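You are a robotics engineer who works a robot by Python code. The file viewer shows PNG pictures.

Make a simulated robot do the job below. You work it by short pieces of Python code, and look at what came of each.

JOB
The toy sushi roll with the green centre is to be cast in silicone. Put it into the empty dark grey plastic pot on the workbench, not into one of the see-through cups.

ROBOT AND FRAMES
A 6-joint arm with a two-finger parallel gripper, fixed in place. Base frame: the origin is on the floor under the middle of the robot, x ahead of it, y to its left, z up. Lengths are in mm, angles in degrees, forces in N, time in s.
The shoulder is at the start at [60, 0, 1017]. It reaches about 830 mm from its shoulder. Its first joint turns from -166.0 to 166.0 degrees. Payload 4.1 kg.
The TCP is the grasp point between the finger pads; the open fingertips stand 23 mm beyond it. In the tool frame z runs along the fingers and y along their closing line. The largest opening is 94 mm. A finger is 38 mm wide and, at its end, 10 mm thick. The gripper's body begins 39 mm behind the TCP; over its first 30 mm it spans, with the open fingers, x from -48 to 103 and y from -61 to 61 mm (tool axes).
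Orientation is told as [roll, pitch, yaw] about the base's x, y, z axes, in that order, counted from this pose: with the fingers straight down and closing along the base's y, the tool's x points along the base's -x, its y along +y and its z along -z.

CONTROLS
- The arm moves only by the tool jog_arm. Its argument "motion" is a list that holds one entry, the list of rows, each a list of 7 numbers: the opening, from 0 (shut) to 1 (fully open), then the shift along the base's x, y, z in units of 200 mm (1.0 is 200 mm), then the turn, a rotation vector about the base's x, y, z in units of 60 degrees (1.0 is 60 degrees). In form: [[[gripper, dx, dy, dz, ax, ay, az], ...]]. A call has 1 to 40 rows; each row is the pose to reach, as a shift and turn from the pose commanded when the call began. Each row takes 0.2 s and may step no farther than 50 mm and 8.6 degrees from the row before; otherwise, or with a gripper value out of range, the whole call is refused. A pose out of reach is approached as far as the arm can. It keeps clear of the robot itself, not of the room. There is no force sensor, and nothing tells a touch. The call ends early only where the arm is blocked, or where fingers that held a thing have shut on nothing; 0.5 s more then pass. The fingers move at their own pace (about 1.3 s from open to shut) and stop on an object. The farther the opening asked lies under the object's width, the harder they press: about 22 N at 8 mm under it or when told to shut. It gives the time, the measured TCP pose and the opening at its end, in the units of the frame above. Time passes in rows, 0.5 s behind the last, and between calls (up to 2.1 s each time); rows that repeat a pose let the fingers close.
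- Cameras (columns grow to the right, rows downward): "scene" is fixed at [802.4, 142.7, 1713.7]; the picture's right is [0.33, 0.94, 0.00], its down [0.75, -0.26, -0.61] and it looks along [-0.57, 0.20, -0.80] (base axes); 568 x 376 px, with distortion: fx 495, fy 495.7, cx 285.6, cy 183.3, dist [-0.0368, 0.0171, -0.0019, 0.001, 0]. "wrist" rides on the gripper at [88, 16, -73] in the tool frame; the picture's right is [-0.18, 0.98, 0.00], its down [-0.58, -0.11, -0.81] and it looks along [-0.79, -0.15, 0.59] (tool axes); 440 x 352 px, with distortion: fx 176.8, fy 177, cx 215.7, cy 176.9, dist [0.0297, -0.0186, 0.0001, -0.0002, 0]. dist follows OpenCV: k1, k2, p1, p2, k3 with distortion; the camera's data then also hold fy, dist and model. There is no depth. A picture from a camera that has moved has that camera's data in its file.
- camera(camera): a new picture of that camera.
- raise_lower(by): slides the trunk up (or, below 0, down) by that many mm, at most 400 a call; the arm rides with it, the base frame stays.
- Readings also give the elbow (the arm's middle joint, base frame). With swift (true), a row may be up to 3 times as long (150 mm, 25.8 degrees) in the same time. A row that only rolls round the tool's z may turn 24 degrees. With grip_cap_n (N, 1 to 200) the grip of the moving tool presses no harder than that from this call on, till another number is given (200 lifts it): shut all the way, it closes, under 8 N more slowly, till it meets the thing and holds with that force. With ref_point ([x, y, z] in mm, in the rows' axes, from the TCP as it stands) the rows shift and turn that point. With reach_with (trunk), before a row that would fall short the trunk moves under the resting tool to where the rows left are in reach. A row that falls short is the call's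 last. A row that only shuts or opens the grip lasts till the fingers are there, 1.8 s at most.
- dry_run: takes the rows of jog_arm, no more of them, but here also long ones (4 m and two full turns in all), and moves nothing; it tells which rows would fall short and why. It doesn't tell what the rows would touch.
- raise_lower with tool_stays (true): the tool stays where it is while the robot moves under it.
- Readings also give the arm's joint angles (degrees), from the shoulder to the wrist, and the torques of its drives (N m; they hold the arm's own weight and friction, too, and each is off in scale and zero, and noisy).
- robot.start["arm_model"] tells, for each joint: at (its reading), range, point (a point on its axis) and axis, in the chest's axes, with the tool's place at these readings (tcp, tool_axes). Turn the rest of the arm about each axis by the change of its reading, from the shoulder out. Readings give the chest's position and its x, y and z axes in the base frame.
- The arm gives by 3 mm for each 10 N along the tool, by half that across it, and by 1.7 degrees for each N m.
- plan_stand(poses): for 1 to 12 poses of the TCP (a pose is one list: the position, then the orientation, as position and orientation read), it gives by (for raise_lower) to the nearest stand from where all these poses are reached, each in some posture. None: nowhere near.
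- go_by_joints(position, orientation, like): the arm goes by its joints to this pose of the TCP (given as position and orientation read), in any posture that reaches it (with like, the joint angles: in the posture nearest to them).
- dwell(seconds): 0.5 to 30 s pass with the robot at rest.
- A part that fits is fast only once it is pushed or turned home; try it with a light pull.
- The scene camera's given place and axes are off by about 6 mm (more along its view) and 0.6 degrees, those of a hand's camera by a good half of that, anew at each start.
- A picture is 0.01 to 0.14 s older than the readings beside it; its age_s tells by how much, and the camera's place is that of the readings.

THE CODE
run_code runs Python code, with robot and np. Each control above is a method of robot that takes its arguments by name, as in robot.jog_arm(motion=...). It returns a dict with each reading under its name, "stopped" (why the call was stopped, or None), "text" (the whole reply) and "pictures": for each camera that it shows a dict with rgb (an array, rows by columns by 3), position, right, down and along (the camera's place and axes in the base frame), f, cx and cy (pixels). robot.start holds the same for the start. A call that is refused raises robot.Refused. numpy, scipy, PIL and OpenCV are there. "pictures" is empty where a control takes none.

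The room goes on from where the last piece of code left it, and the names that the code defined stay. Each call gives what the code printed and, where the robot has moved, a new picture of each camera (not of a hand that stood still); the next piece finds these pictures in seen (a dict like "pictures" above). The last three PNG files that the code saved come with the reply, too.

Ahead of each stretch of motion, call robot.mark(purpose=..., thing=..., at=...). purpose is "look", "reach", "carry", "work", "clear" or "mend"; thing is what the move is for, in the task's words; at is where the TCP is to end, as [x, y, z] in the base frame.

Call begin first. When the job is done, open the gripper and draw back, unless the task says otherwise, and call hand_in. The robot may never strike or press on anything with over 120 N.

Request:
begin()

```text
The code runs in /workdir/runs/start0.
time_s: 0.0
position: [283.5, 89.3, 1327.2]
orientation: [0.1, -0.2, 0.0]
gripper_width: 94.2
joint angles: [-21.7, -15.4, 0.0, 80.0, 0.0, 115.2, 21.7]
joint torques: [0.38, -3.22, 0.33, -5.93, -0.04, -0.01, -0.03]
elbow: [16.4, -16.5, 1327.1]
trunk travel left (down, up): [-447.0, 143.0]
chest position: [-0.4, 0.4, 1017.0]
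chest axes: [[1.0, 0.0, 0.0], [0.0, 1.0, -0.0001], [0.0, 0.0001, 1.0]]
at 0 s; pictures: scene, wrist
```

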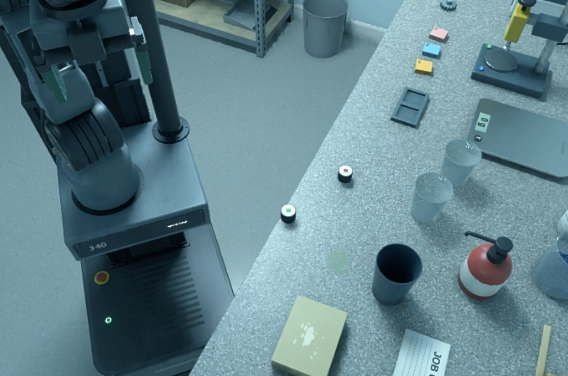

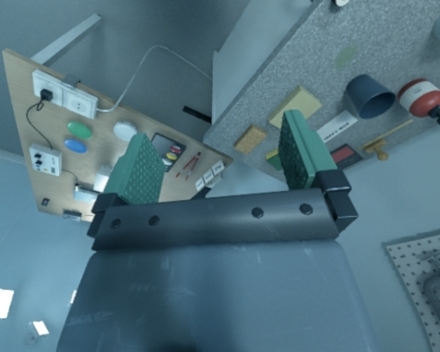

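```python
from PIL import Image
import cv2
print(robot.start.keys())
for k,v in robot.start.items():
    if k!='pictures': print(k, v)
P=robot.start['pictures']
for c in P:
    print(c,{k:v for k,v in P[c].items() if k!='rgb'})
im=Image.fromarray(P['scene']['rgb'])
im.resize((568*3,376*3),Image.LANCZOS).save('s.png')
im.crop((260,140,460,320)).resize((1200,1080),Image.BICUBIC).save('s2.png')
Image.fromarray(P['wrist']['rgb']).resize((1320,1056),Image.LANCZOS).save('w.png')
```

```text
dict_keys(['stopped', 'text', 'time_s', 'position', 'orientation', 'gripper_width', 'joint angles', 'joint torques', 'elbow', 'trunk travel left (down, up)', 'chest position', 'chest axes', 'pictures', 'arm_model'])
stopped None
text time_s: 0.0
position: [283.5, 89.3, 1327.2]
orientation: [0.1, -0.2, 0.0]
gripper_width: 94.2
joint angles: [-21.7, -15.4, 0.0, 80.0, 0.0, 115.2, 21.7]
joint torques: [0.38, -3.22, 0.33, -5.93, -0.04, -0.01, -0.03]
elbow: [16.4, -16.5, 1327.1]
trunk travel left (down, up): [-447.0, 143.0]
chest position: [-0.4, 0.4, 1017.0]
chest axes: [[1.0, 0.0, 0.0], [0.0, 1.0, -0.0001], [0.0, 0.0001, 1.0]]
time_s 0.0
position [283.5, 89.3, 1327.2]
orientation [0.1, -0.2, 0.0]
gripper_width 94.2
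joint angles [-21.7, -15.4, 0.0, 80.0, 0.0, 115.2, 21.7]
joint torques [0.38, -3.22, 0.33, -5.93, -0.04, -0.01, -0.03]
elbow [16.4, -16.5, 1327.1]
trunk travel left (down, up) [-447.0, 143.0]
chest position [-0.4, 0.4, 1017.0]
chest axes [[1.0, 0.0, 0.0], [0.0, 1.0, -0.0001], [0.0, 0.0001, 1.0]]
arm_model {'at': [-21.74, -15.43, 0.0, 80.02, 0.0, 115.16, 21.74], 'range': [[-164.0, 164.0], [-84.0, 118.0], [0.0, 0.0], [2.0, 147.0], [-164.0, 164.0], [-115.0, 115.0], [-172.0, 172.0]], 'point': [[60.0, -0.1, -160.8], [60.0, -0.1, 0.1], [36.9, -9.3, 90.3], [15.3, -17.9, 310.6], [91.3, 12.4, 389.6], [283.5, 89.0, 487.9], [283.8, 89.1, 417.9]], 'axis': [[0.0, 0.0001, -1.0], [-0.3704, 0.9289, 0.0001], [0.0, 0.0, 0.0], [-0.3704, 0.9289, 0.0001], [0.839, 0.3345, 0.4291], [-0.3703, 0.9289, 0.0], [0.004, 0.0016, -1.0]], 'slides': [False, False, False, False, False, False, False], 'tcp': [284.2, 89.3, 310.9], 'tool_axes': [[-1.0, 0.0001, -0.004], [0.0001, 1.0, 0.0016], [0.004, 0.0016, -1.0]]}
scene {'position': array([ 802.4,  142.7, 1713.7]), 'right': array([0.3275, 0.9448, 0.    ]), 'down': array([ 0.752 , -0.2607, -0.6055]), 'along': array([-0.5721,  0.1983, -0.7959]), 'f': 495.0, 'cx': 285.6, 'cy': 183.3, 'fy': 495.7, 'dist': array([-0.0368,  0.0171, -0.0019,  0.001 ,  0.    ]), 'model': 'radial', 'age_s': 0.12}
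wrist {'position': array([ 195.9,  106.1, 1399.4]), 'right': array([0.1832, 0.9831, 0.0027]), 'down': array([ 0.5786, -0.11  ,  0.8081]), 'along': array([ 0.7947, -0.1465, -0.589 ]), 'f': 176.8, 'cx': 215.7, 'cy': 176.9, 'fy': 177.0, 'dist': array([ 0.0297, -0.0186,  0.0001, -0.0002,  0.    ]), 'model': 'radial', 'age_s': 0.119}
at 0 s; pictures: s.png, s2.png, w.png
```

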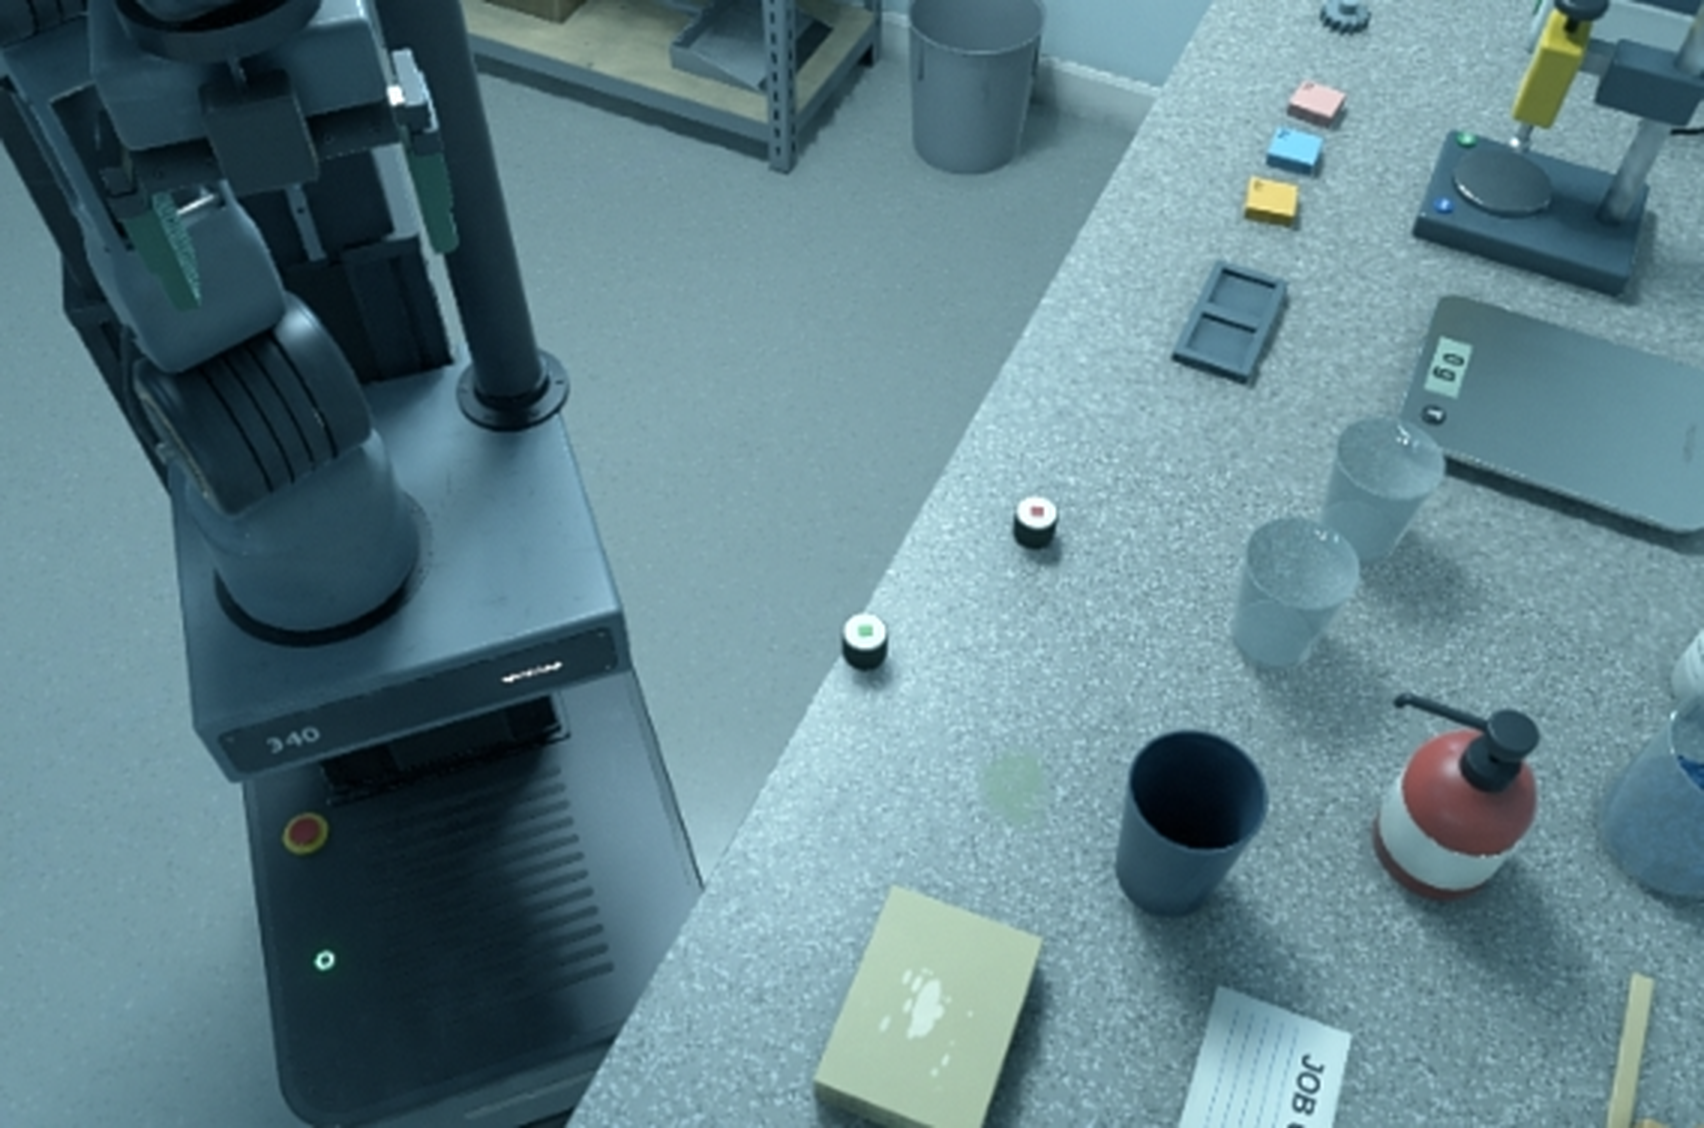

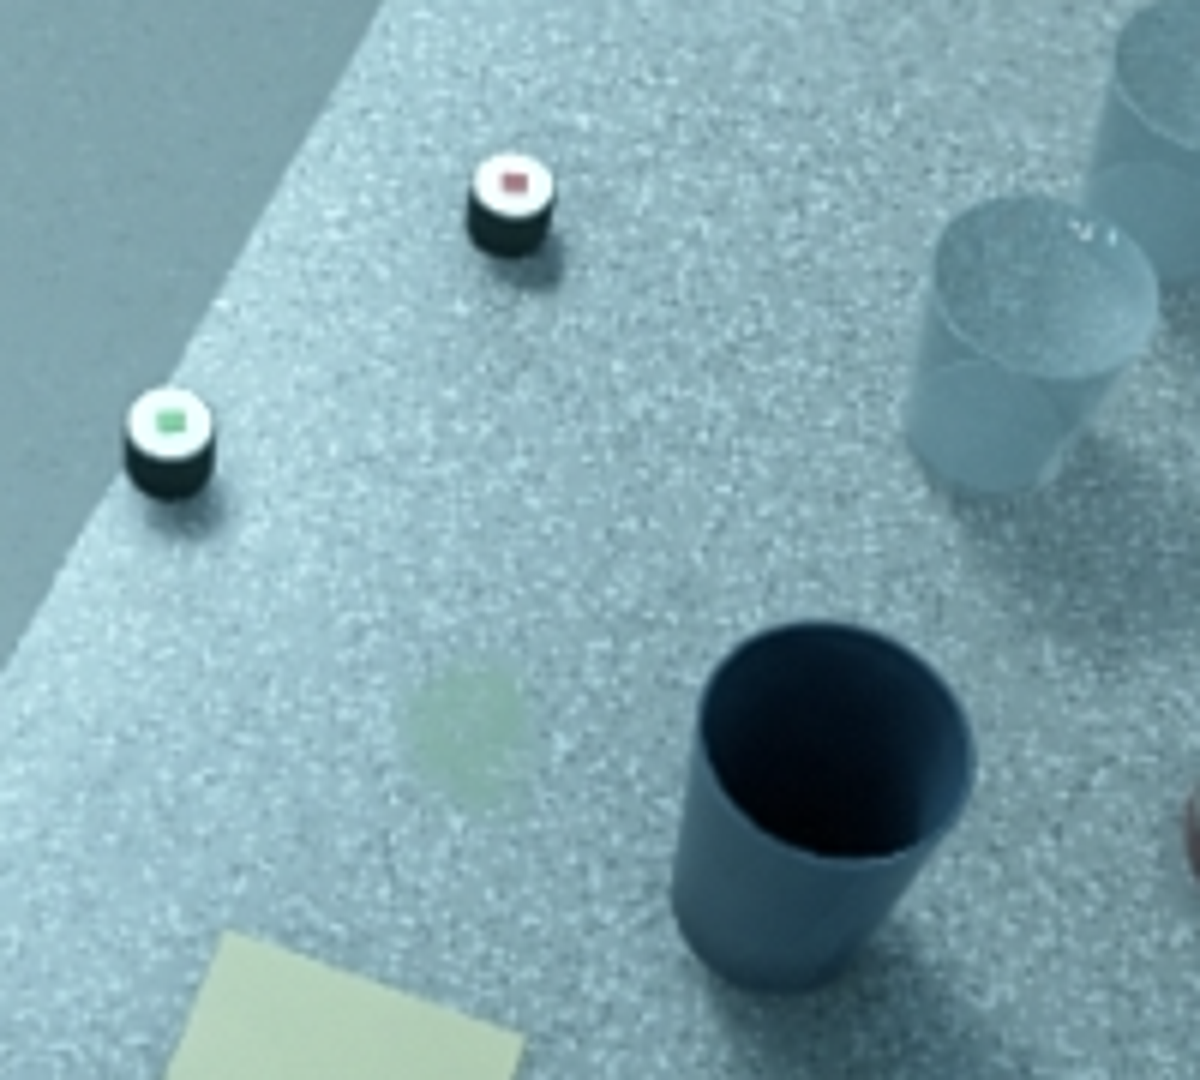

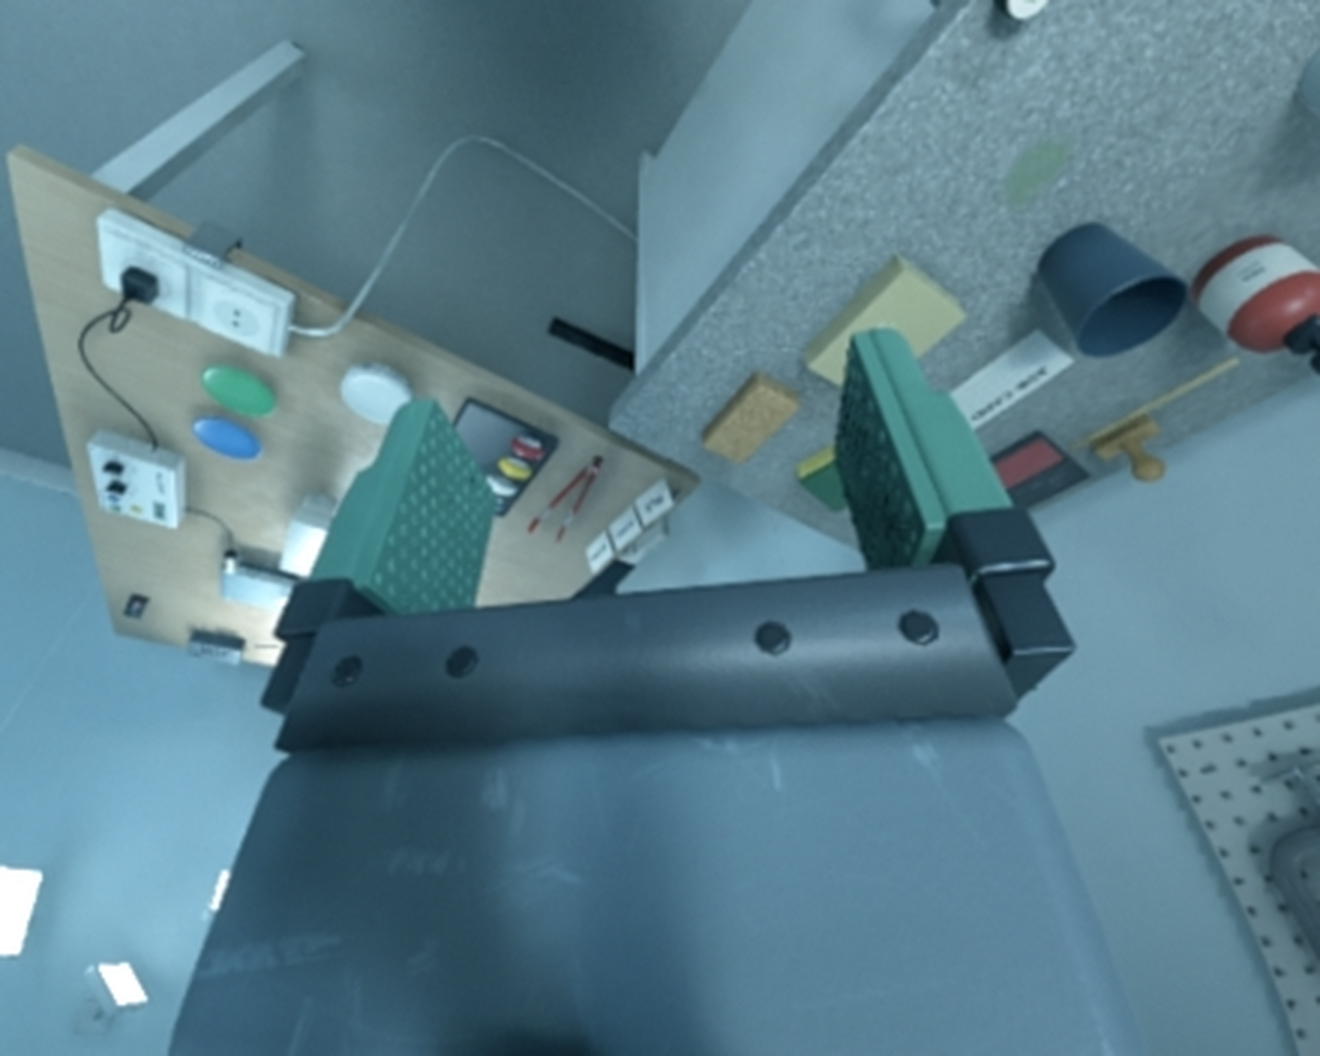

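```python
def K(c): return np.array([[c['f'],0,c['cx']],[0,c['fy'],c['cy']],[0,0,1.]])
def Rm(c): return np.array([c['right'],c['down'],c['along']]).T
def ray(c,uv):
    p=cv2.undistortPoints(np.array([[uv]],float),K(c),np.array(c['dist']))[0,0]
    d=Rm(c)@np.array([p[0],p[1],1.]); return np.array(c['position'],float),d/np.linalg.norm(d)
def proj(c,X):
    X=np.atleast_2d(X).astype(float); Y=(X-c['position'])@Rm(c)
    return cv2.projectPoints(Y,np.zeros(3),np.zeros(3),K(c),np.array(c['dist']))[0][:,0]
def tri(*rs):
    A=np.zeros((3,3));b=np.zeros(3)
    for o,d in rs:
        M=np.eye(3)-np.outer(d,d);A+=M;b+=M@o
    X=np.linalg.solve(A,b)
    return X,[round(np.linalg.norm(np.cross(X-o,d)),1) for o,d in rs]
def onz(c,uv,z):
    o,d=ray(c,uv);return o+d*(z-o[2])/d[2]
S0=P['scene'];W0=P['wrist']
u3=lambda p:(np.array(p)+.5)/3-.5
for n,a,b in [('box1',(895,887),(900,257)),('box2',(1042,938),(966,315)),('box3',(815,1080),(806,358)),('stain',(1012,785),(1037,170)),('card',(1219,988),(1037,330)),('card2',(1351,1034),(1075,358)),('rim',(1197,790),(1130,313)),('sushi',(865,631),(1025,0)),('stick',(1641,977),(1237,362))]:
    print(n,*tri(ray(S0,u3(a)),ray(W0,u3(b))))
Image.fromarray(W0['rgb']).crop((300,0,440,140)).resize((1120,1120),Image.BICUBIC).save('w.png')
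```

```text
box1 [470.94895454 280.56596639 927.97225577] [np.float64(0.7), np.float64(0.7)]
box2 [531.01780987 344.94819891 941.99440519] [np.float64(1.9), np.float64(1.9)]
box3 [560.40641772 204.16718273 929.76376705] [np.float64(1.6), np.float64(1.6)]
stain [425.59993792 375.09002557 916.62625913] [np.float64(4.0), np.float64(4.0)]
card [581.07371321 433.1399907  916.19428926] [np.float64(2.4), np.float64(2.4)]
card2 [627.89355314 489.61957482 912.79992742] [np.float64(1.4), np.float64(1.4)]
rim [ 504.96852647  438.45165156 1008.04880929] [np.float64(1.5), np.float64(1.5)]
sushi [309.27727    319.85962328 944.16903366] [np.float64(1.8), np.float64(1.8)]
stick [655.79840909 654.61578127 922.33400991] [np.float64(1.8), np.float64(1.8)]
at 0 s; pictures: w.png
```

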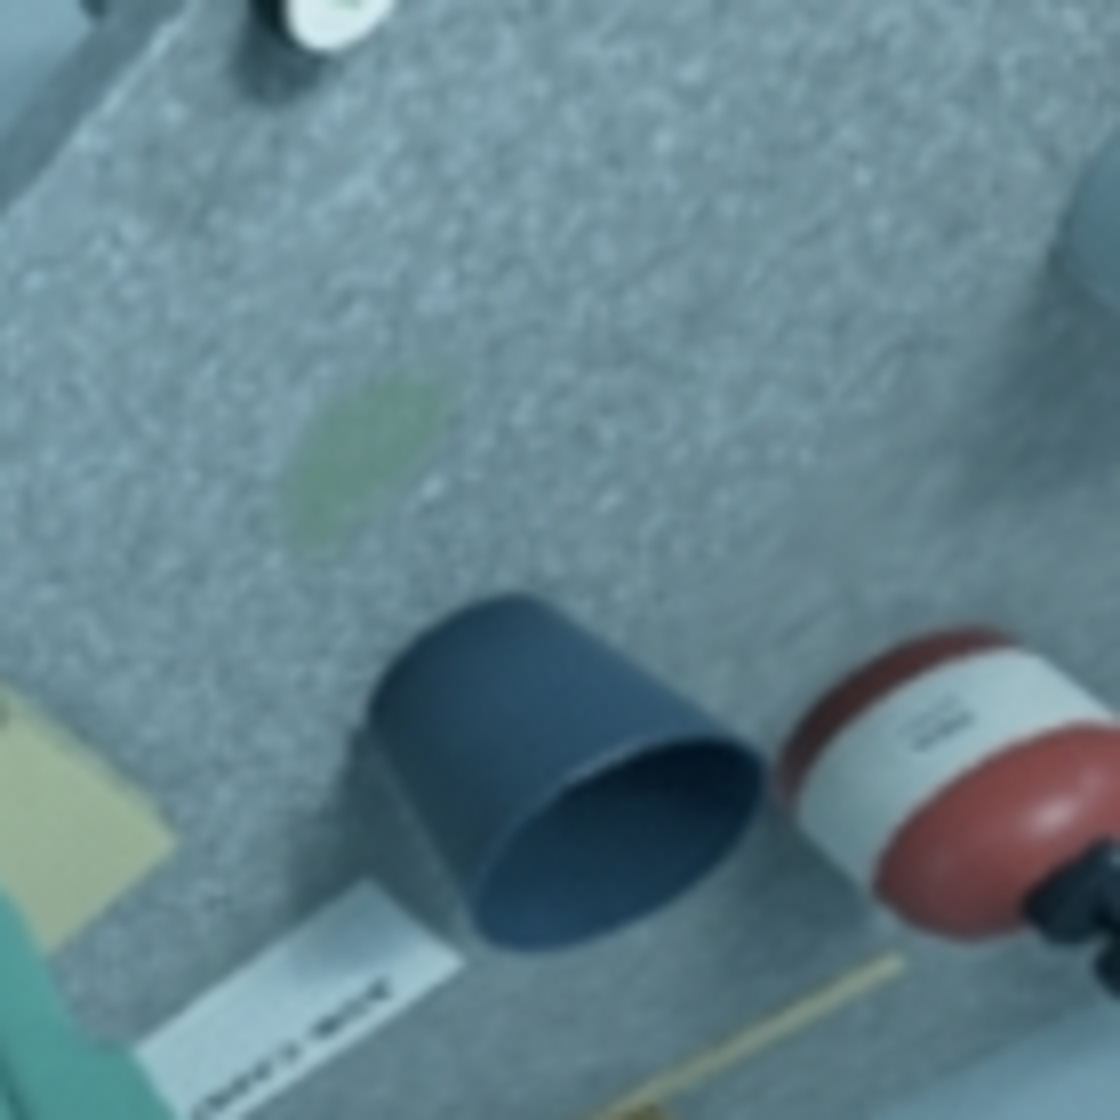

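```python
def avg(cam,n=8):
    ps=[robot.camera(camera=cam)['pictures'][cam] for _ in range(n)]
    c=dict(ps[-1]); c['rgb']=np.mean([p['rgb'].astype(float) for p in ps],0).round().astype(np.uint8); return c
S0=avg('scene');W0=avg('wrist')
def crop(c,box,s,name,pts=[],gam=1.0):
    a=(255*(c['rgb']/255.)**gam).astype(np.uint8)
    im=np.array(Image.fromarray(a).crop(box).resize(((box[2]-box[0])*s,(box[3]-box[1])*s),Image.BICUBIC))
    for X in pts:
        for u in proj(c,X):
            q=(u+.5-np.array(box[:2]))*s-.5
            cv2.circle(im,(int(round(q[0])),int(round(q[1]))),2,(255,0,0),-1)
    Image.fromarray(im).save(name)
crop(S0,(360,230,440,315),12,'a.png',gam=.7)
crop(S0,(20,0,170,115),8,'b.png',gam=.7)
crop(W0,(80,90,370,250),5,'c.png',gam=.8)
```

```text
at 0 s; pictures: a.png, b.png, c.png
```

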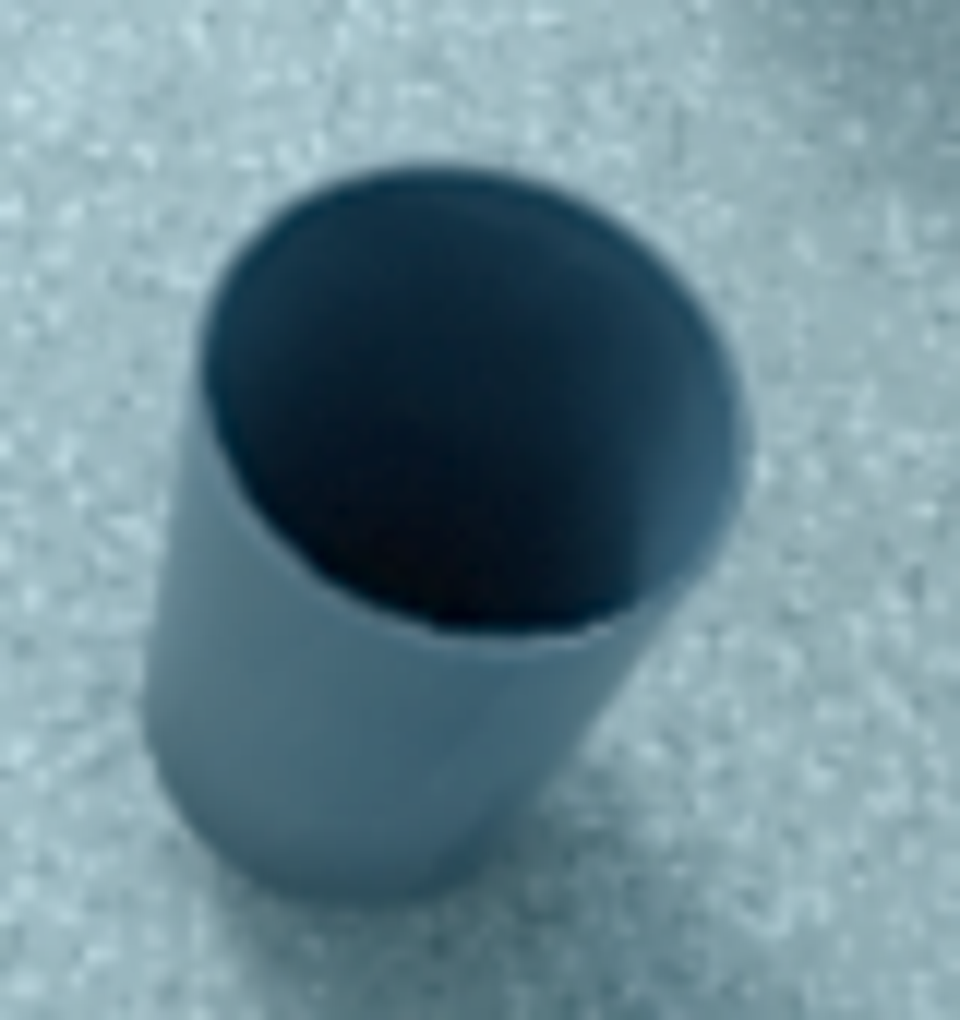

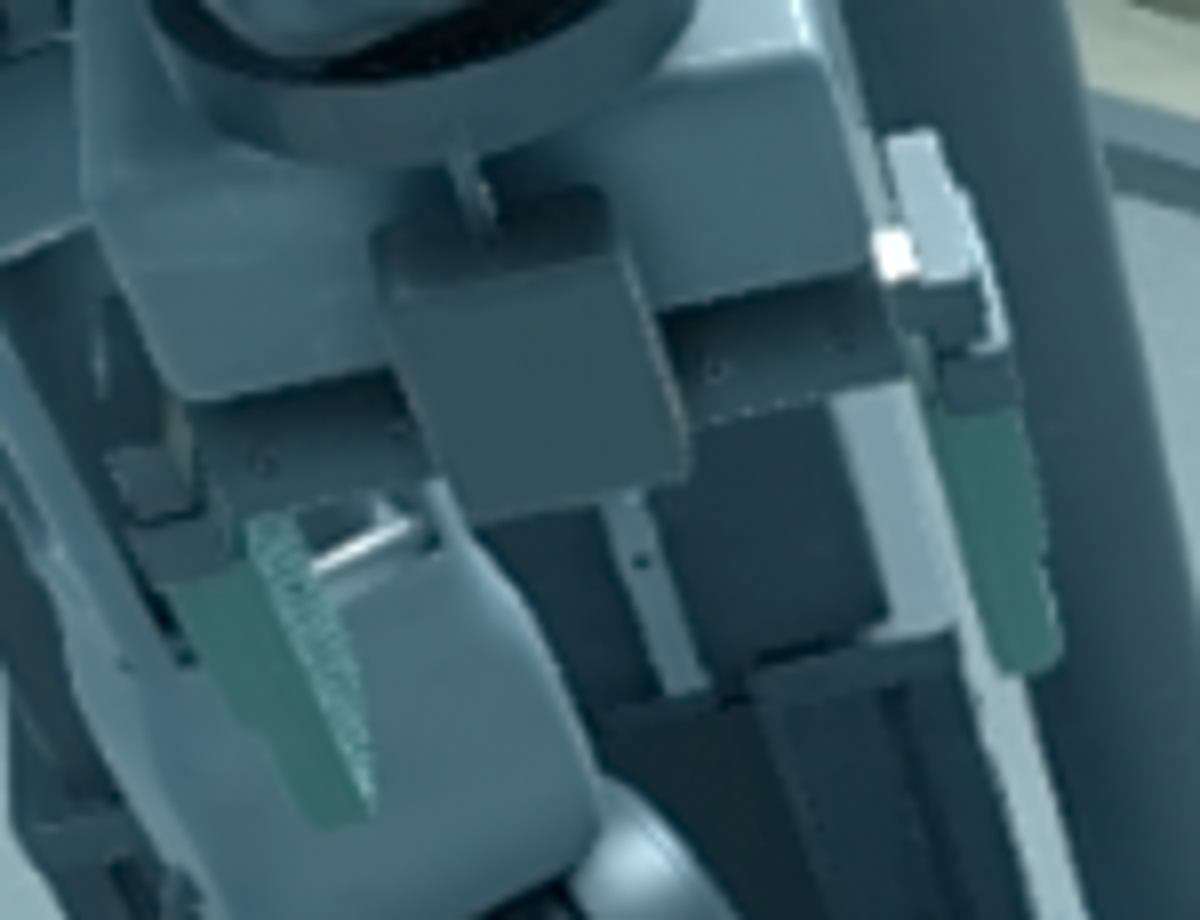

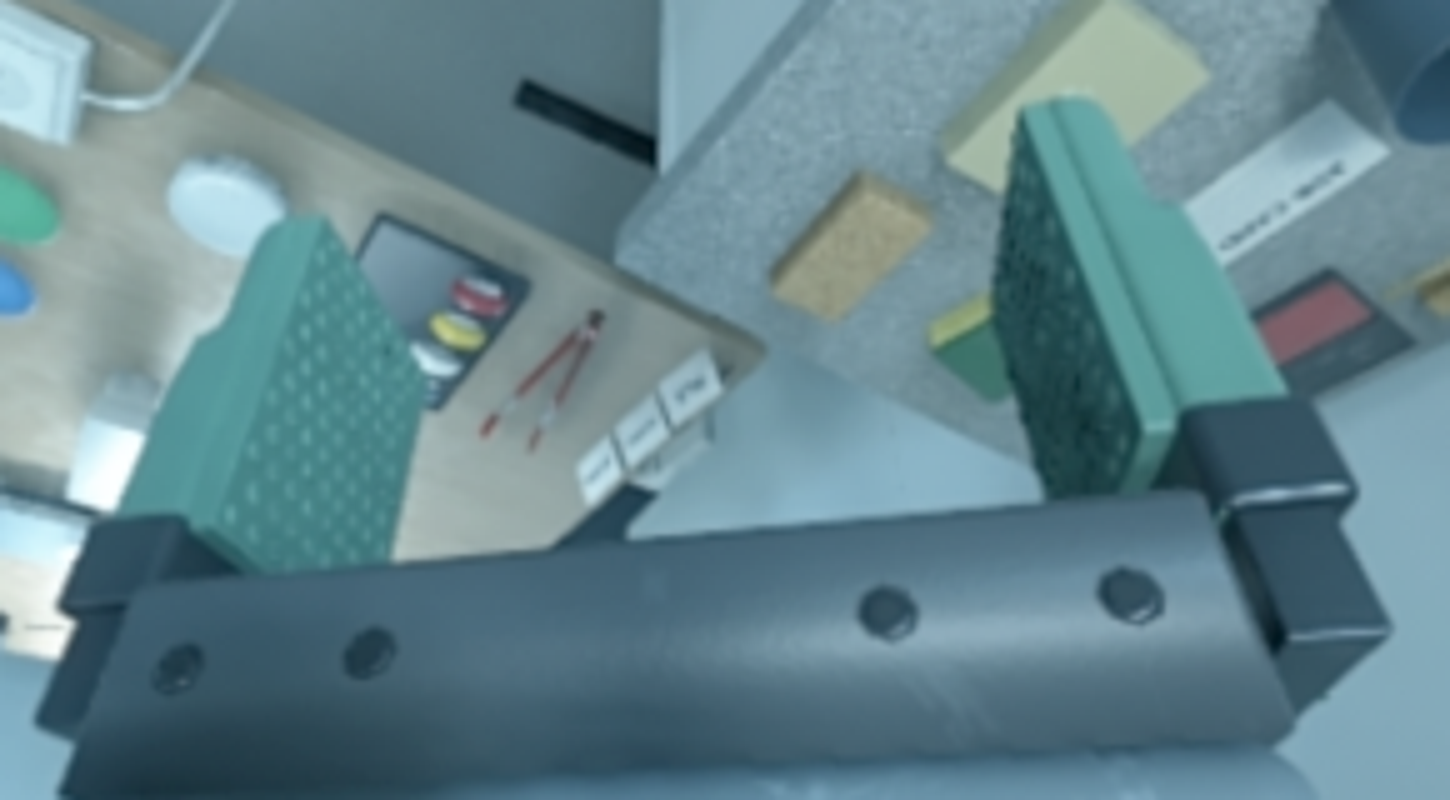

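```python
from scipy.spatial.transform import Rotation as Rot
from scipy.optimize import least_squares
np.set_printoptions(precision=1,suppress=True)
R0=np.diag([-1.,1,-1])
def toolR(o): return Rot.from_euler('xyz',o,degrees=True).as_matrix()@R0
p0=np.array(robot.start['position']);Rt=toolR(robot.start['orientation'])
def uc(p,box,s): return (np.array(p,float)+.5)/s-.5+np.array(box[:2])
def ontool(c,uv,x,p0=p0,Rt=Rt):
    o,d=ray(c,uv);o=Rt.T@(o-p0);d=Rt.T@d;return o+d*(x-o[0])/d[0]
for q in [(1022,105),(1095,97),(1148,198),(1178,205),(1288,397),(1310,400),(1356,490),(1145,432),(325,217),(275,225),(222,322),(197,340),(118,512),(212,525)]:
    print(q,ontool(W0,uc(q,(80,90),5),19))
print('far corner',ontool(W0,uc((425,375),(80,90),5),-19),ontool(W0,uc((992,300),(80,90),5),-19))
for q in [(315,828),(372,820),(268,740),(240,725),(170,590),(1005,675),(1062,660),(1020,410),(930,420)]:
    print('S',q,ontool(S0,uc(q,(20,0),8),-19))
rimS=[uc(q,(360,230),12) for q in [(198,365),(225,265),(310,190),(430,160),(560,185),(680,275),(745,390),(752,460),(715,560),(620,630),(510,648),(400,632),(300,575),(225,475)]]
rimW=[uc(q,(300,0),8) for q in [(467,915),(500,838),(570,772),(650,738),(710,730),(755,748),(767,785),(740,840),(660,910),(580,946),(520,953),(480,940)]]
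for z in (995,1008,1020):
  for c,pts in((S0,rimS),(W0,rimW)):
    X=np.array([onz(c,u,z)[:2] for u in pts])
    r=least_squares(lambda p:np.linalg.norm(X-p[:2],axis=1)-p[2],[*X.mean(0),35]);print(z,r.x,r.fun.std())
botS=[uc(q,(360,230),12) for q in [(143,720),(165,795),(220,860),(300,900),(380,905),(450,880),(500,835)]]
botW=[uc(q,(300,0),8) for q in [(368,725),(385,675),(430,628),(480,600),(520,593)]]
for z in (905,915,925):
  for c,pts in((S0,botS),(W0,botW)):
    X=np.array([onz(c,u,z)[:2] for u in pts])
    r=least_squares(lambda p:np.linalg.norm(X-p[:2],axis=1)-p[2],[505,438,35]);print(z,r.x,r.fun.std())
crop(S0,(274,198,304,230),30,'a.png')
```

```text
(1022, 105) [19.  45.5 21.7]
(1095, 97) [19.  53.5 21. ]
(1148, 198) [19.  54.   2.7]
(1178, 205) [19.  56.4  1.1]
(1288, 397) [ 19.   57.3 -24.4]
(1310, 400) [ 19.   58.8 -25. ]
(1356, 490) [ 19.   58.6 -34. ]
(1145, 432) [ 19.   45.2 -26.5]
(325, 217) [ 19.  -44.   21.3]
(275, 225) [ 19.  -51.2  21.2]
(222, 322) [ 19.  -53.2   3.7]
(197, 340) [ 19.  -55.7   1.2]
(118, 512) [ 19.  -56.1 -23.2]
(212, 525) [ 19.  -44.3 -26.1]
far corner [-19.  -47.4  26. ] [-19.   46.6  26.6]
S (315, 828) [-19.  -62.3  25.6]
S (372, 820) [-19.  -54.2  26.5]
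S (268, 740) [-19.  -62.8   7.9]
S (240, 725) [-19.  -65.4   4.2]
S (170, 590) [-19.  -65.8 -21.1]
S (1005, 675) [-19.   42.   26.3]
S (1062, 660) [-19.   51.   25.9]
S (1020, 410) [-19.   54.8 -20.6]
S (930, 420) [-19.   42.  -22.2]
995 [500.1 443.   37.3] 0.3381587553622958
995 [520.2 453.1  38.4] 0.4283495155307678
1008 [505.6 437.6  36.6] 0.33204206714788076
1008 [509.8 441.9  37.2] 0.4145796250710604
1020 [510.6 432.6  36. ] 0.32639589341147257
1020 [500.2 431.6  36. ] 0.40186895695440916
905 [504.4 436.2  27.9] 0.09777132594390796
905 [512.1 446.5  28.8] 0.09027547420337073
915 [508.1 432.5  27.6] 0.09656233217681882
915 [505.7 439.6  28.2] 0.08844951396462539
925 [511.8 428.9  27.2] 0.09535333840975883
925 [499.3 432.8  27.7] 0.08662355372590519
at 0 s; pictures: a.png
```

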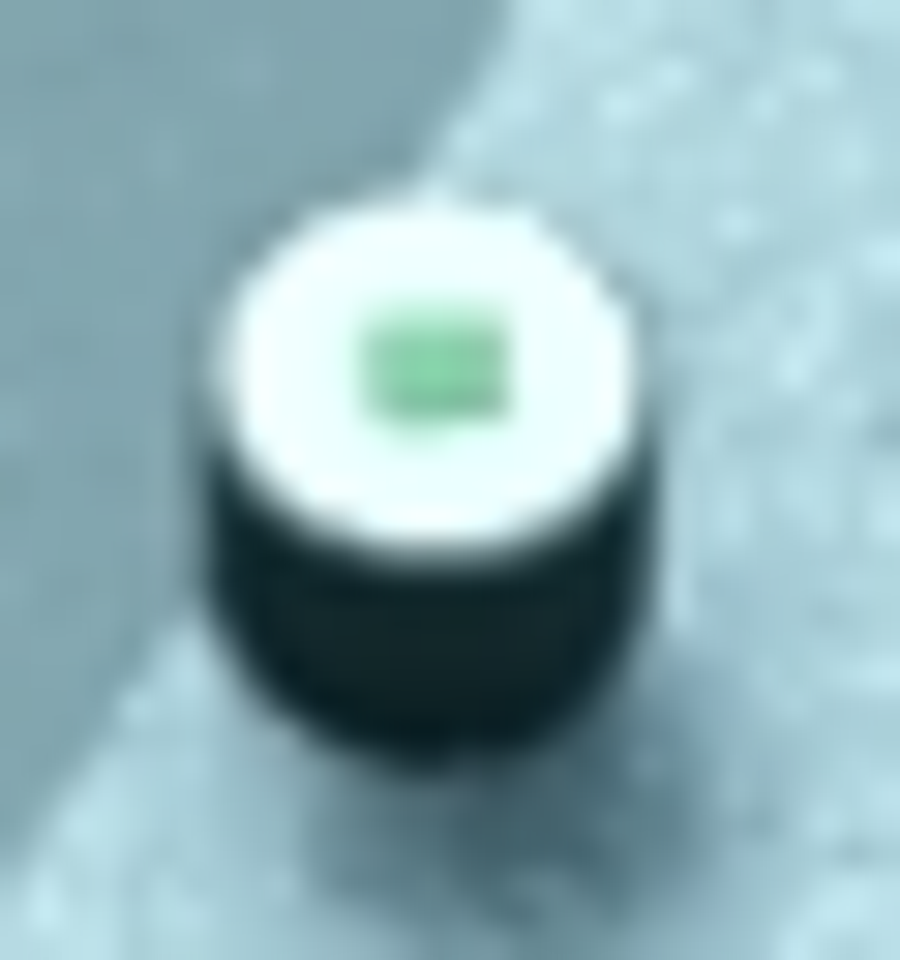

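```python
for z in (1020,1040,1060,1080): print(z,'nozzle',onz(S0,u3((1400,700)),z),'head',onz(S0,u3((1515,733)),z))
print('bottle base',onz(S0,u3((1437,845)),915))
print('roll top',onz(S0,uc((432,375),(274,198),30),940),'red',onz(S0,u3((1036,513)),940))
cmd=p0.copy()
def smooth(n):
    t=np.arange(1,n+1)/n; return t*t*(3-2*t)
def line(d,g0,g1,n,rv=(0,0,0)):
    return [[float(g0+(g1-g0)*s),*(np.array(d)*s/200).tolist(),*(np.array(rv)*s/60).tolist()] for s in smooth(n)]
tgt=np.array([308,321,1015.])
rows=line(tgt-cmd,1,0.62,13,(-0.1,0.2,0))
ex=[[.6,*((np.array(q)-cmd)/200).tolist(),0,0,0] for q in [(308,321,948),(308,321,1070),(506,437,1070),(506,437,1010)]]
print(robot.dry_run(motion=[rows+ex])['text'])
```

```text
1020 nozzle [ 498.   562.3 1020. ] head [ 536.9  610.2 1020. ]
1040 nozzle [ 506.8  550.2 1040. ] head [ 544.6  596.7 1040. ]
1060 nozzle [ 515.6  538.1 1060. ] head [ 552.2  583.2 1060. ]
1080 nozzle [ 524.3  526.  1080. ] head [ 559.9  569.7 1080. ]
bottle base [546.6 593.2 915. ]
roll top [307.5 318.9 940. ] red [255.3 458.3 940. ]
would fall short: row 16 (row 16: the arm is stretched; short by 12.0 mm and 0.0 degrees; another posture of the arm reaches the last pose; with reach_with the robot looks for a place from which the rows are in reach)
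at 0 s; pictures: scene, wrist
```

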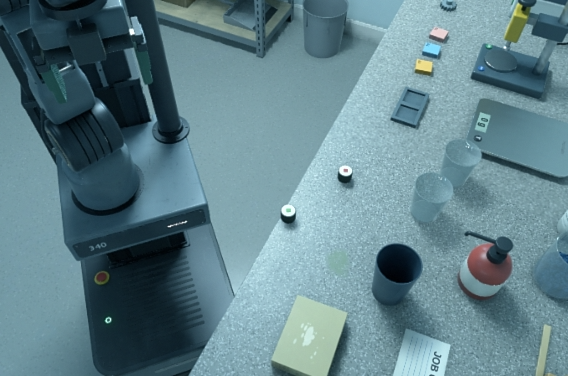

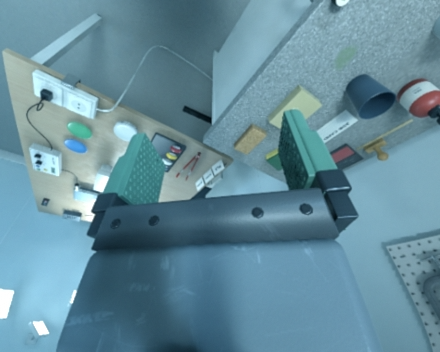

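```python
print(robot.plan_stand(poses=[[308,321,948,0,0,0],[506,437,1070,0,0,0],[506,437,1010,0,0,0]])['text'])
for q in [(620,610),(200,725),(560,410)]: print('chest',onz(S0,u3(q),856))
for q in [(570,1125),(703,885),(840,665),(1150,105)]: print('edge',onz(S0,u3(q),915))
```

```text
by: None
chest [180.4 180.7 856. ]
chest [ 180.2 -109.2  856. ]
chest [-21.3 181.2 856. ]
edge [536.8  74.5 915. ]
edge [428.3 177.5 915. ]
edge [311. 301. 915.]
edge [-151.8  745.   915. ]
at 0 s; pictures: scene, wrist
```

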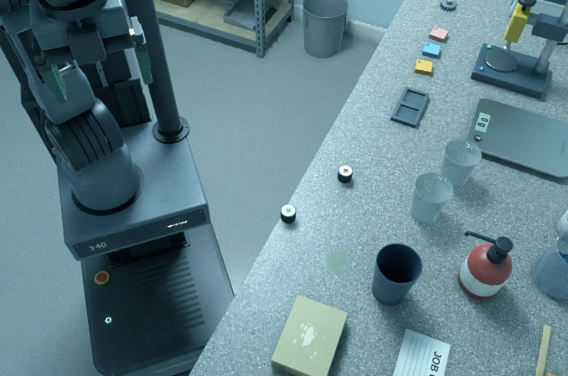

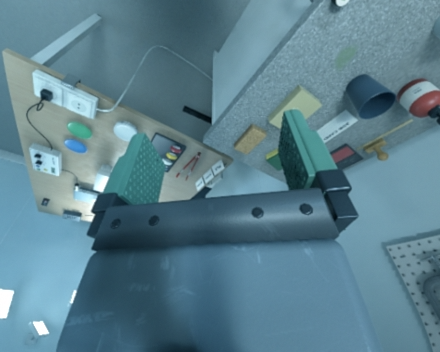

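```python
for ps in ([[308,321,948,0,0,0]],[[506,437,1070,0,0,0]],[[506,437,1010,0,0,0]],[[506,437,1055,0,0,0]],[[506,437,1055,0,0,45]],[[496,427,1055,0,0,0]],[[506,437,1060,4,-4,0]],[[506,437,1060,7,-7,0]]):
    print(ps,robot.plan_stand(poses=ps)['text'])
for q in [(506,437,1010),(506,437,1030),(506,437,1050)]:
    print(q,robot.dry_run(motion=[rows+[[.6,*((np.array(q)-cmd)/200).tolist(),0,0,0]]])['text'])
am=robot.start['arm_model'];pt=np.array(am['point'])
print(np.linalg.norm(pt[3]-pt[1]),np.linalg.norm(pt[5]-pt[3]),np.linalg.norm(pt[5]-am['tcp']))
```

```text
[[308, 321, 948, 0, 0, 0]] by: 0.0
[[506, 437, 1070, 0, 0, 0]] by: None
[[506, 437, 1010, 0, 0, 0]] by: None
[[506, 437, 1055, 0, 0, 0]] by: None
[[506, 437, 1055, 0, 0, 45]] by: None
[[496, 427, 1055, 0, 0, 0]] by: None
[[506, 437, 1060, 4, -4, 0]] by: 100.0
[[506, 437, 1060, 7, -7, 0]] by: 100.0
(506, 437, 1010) every row is in reach
(506, 437, 1030) every row is in reach
(506, 437, 1050) would fall short: row 14 (row 14: the arm is stretched; short by 5.0 mm and 0.0 degrees; the last pose is in reach with the trunk moved by 50.0 mm; with reach_with the robot looks for a place from which the rows are in reach)
314.2056333040514 338.81283919001646 177.00163841049607
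at 0 s; pictures: scene, wrist
```

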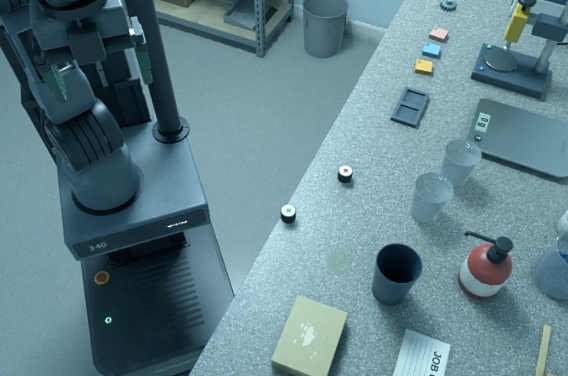

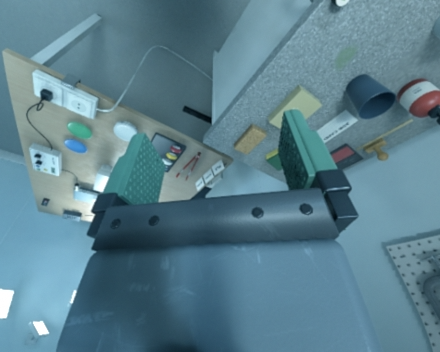

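```python
robot.mark(purpose="reach",thing="toy sushi roll with the green centre",at=[308,321,948])
tgt=np.array([308,321,1000.])
rows=line(tgt-cmd,1,0.6,13,(-0.1,0.2,0))
r=robot.jog_arm(motion=[rows]);print(r['text']);cmd=tgt.copy()
S1=avg('scene');W1=avg('wrist');r1=r
crop(W1,(0,0,440,352),3,'a.png')
crop(S1,(220,110,360,250),8,'b.png')
```

```text
time_s: 3.1
position: [309.9, 321.4, 999.5]
orientation: [-0.1, -0.1, 0.0]
gripper_width: 55.9
joint angles: [-52.1, 11.6, 0.0, 108.7, -0.2, 59.8, 52.2]
joint torques: [0.45, -10.93, 0.22, -6.46, 0.0, -0.04, -0.08]
elbow: [118.3, 79.1, 1316.9]
joints allow a turn about the tool's z of: [120.0, -220.0]
trunk travel left (down, up): [-447.0, 143.0]
chest position: [-0.5, 0.4, 1017.0]
chest axes: [[1.0, 0.0, 0.0001], [0.0, 1.0, -0.0001], [-0.0001, 0.0001, 1.0]]
at 3 s; pictures: scene, wrist, a.png, b.png
```

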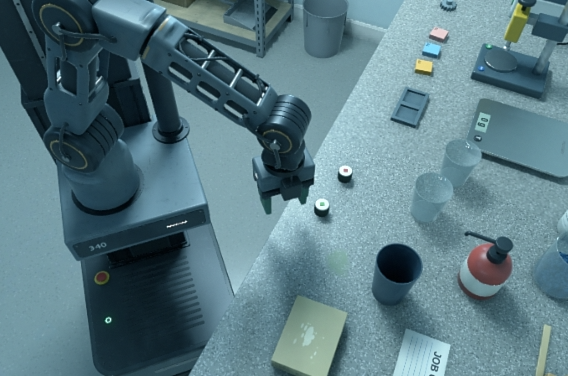

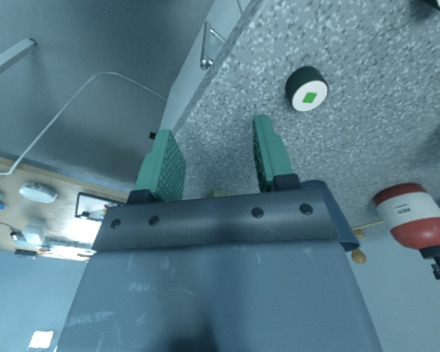

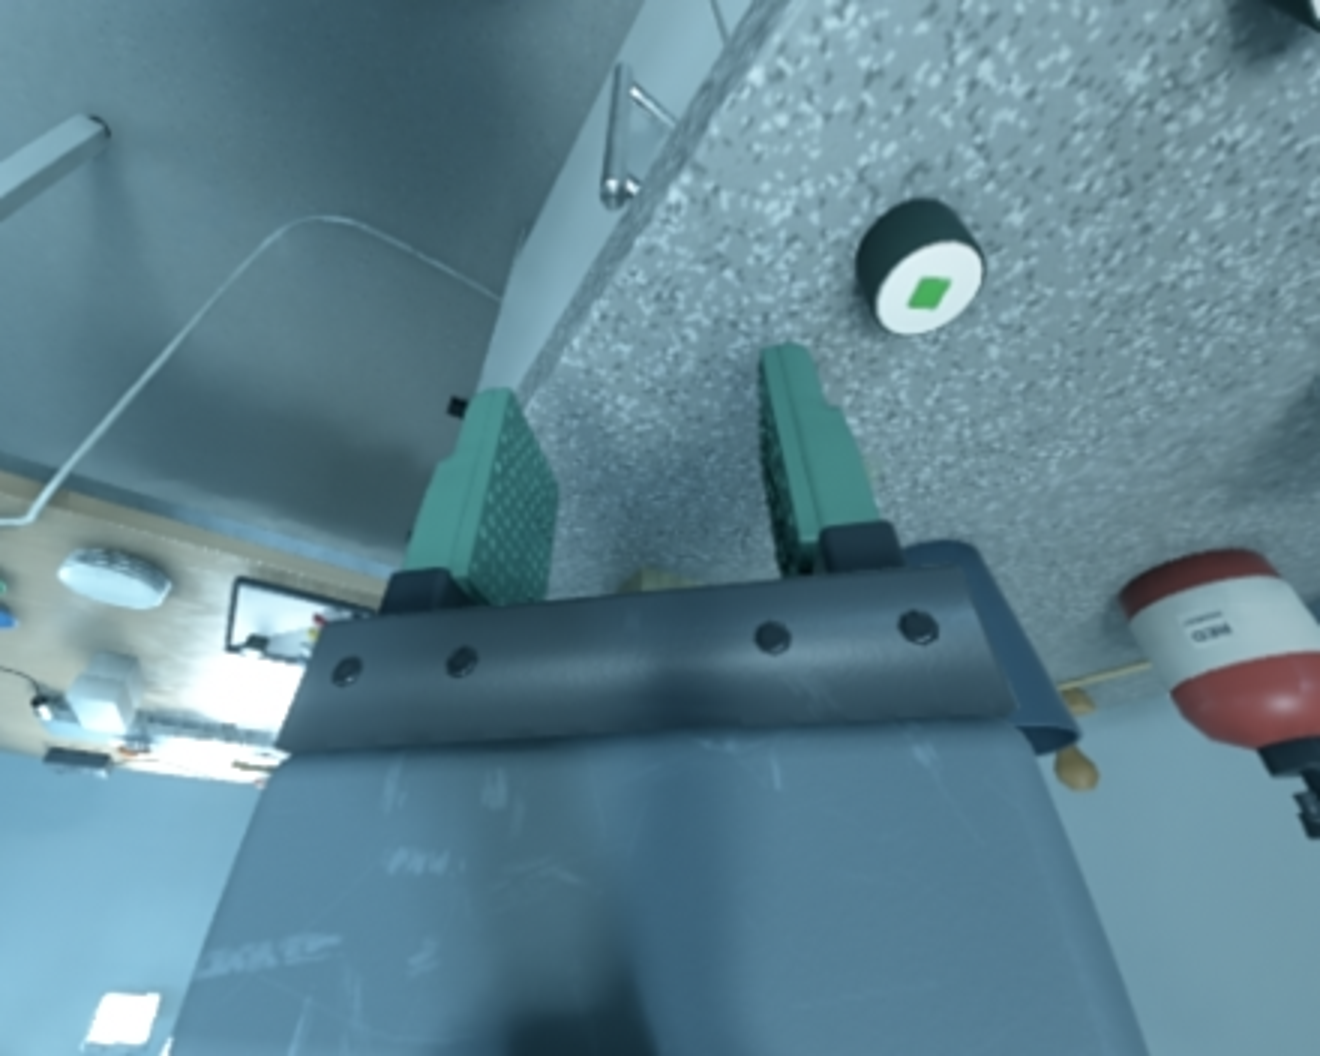

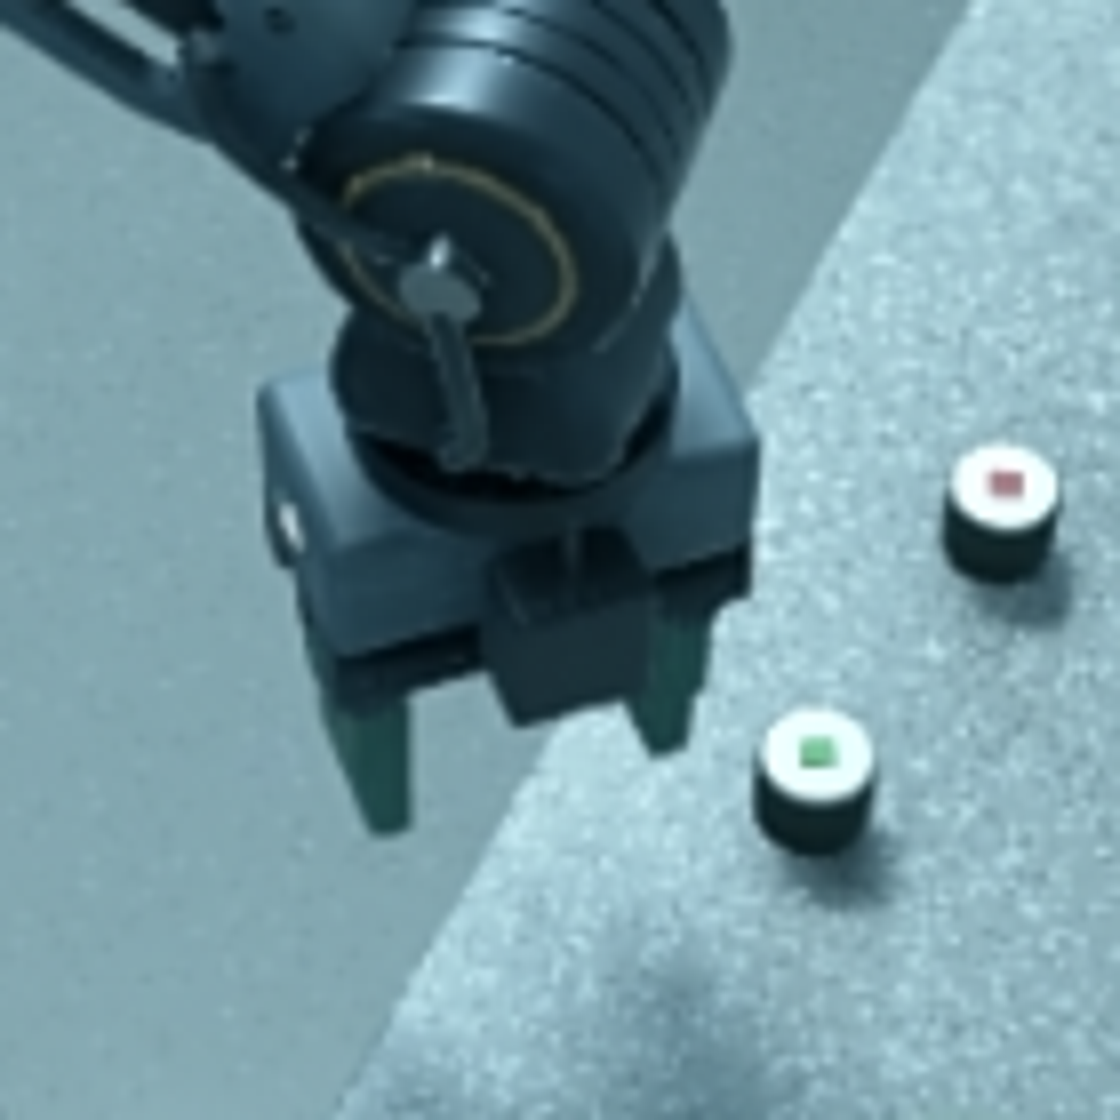

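```python
def green(c,box):
    a=c['rgb'][box[1]:box[3],box[0]:box[2]].astype(float)
    w=a[...,1]-(a[...,0]+a[...,2])/2; w=np.clip(w-w.max()*.5,0,None)
    yy,xx=np.mgrid[box[1]:box[3],box[0]:box[2]]
    return np.array([(w*xx).sum(),(w*yy).sum()])/w.sum()
S1b=avg('scene');W1b=avg('wrist')
for S,W in((S1,W1),(S1b,W1b)):
    gs=green(S,(314,197,330,212));gw=green(W,(298,85,322,108));print(gs,gw,*tri(ray(S,gs),ray(W,gw)))
p1=np.array(r1['position']);R1=toolR(r1['orientation'])
for q in [(368,832),(410,830),(650,755),(688,748)]:
    print('S',q,ontool(S1,uc(q,(220,110),8),-19,p1,R1))
crop(W1b,(275,55,340,120),16,'a.png')
d=np.abs(S1b['rgb'].astype(int)-S0['rgb']).sum(2);Image.fromarray(np.clip(d*2,0,255).astype(np.uint8)).resize((1136,752)).save('b.png')
```

```text
[321.7 203.5] [309.3  97.3] [311.1 390.8 937.1] [np.float64(5.0), np.float64(5.0)]
[321.7 203.5] [309.3  97.3] [311.1 390.8 937.1] [np.float64(5.0), np.float64(5.0)]
S (368, 832) [-19.  -52.2  17. ]
S (410, 830) [-19.  -42.5  20.9]
S (650, 755) [-19.   14.5  18.4]
S (688, 748) [-19.   23.7  19.9]
at 3 s; pictures: a.png, b.png
```

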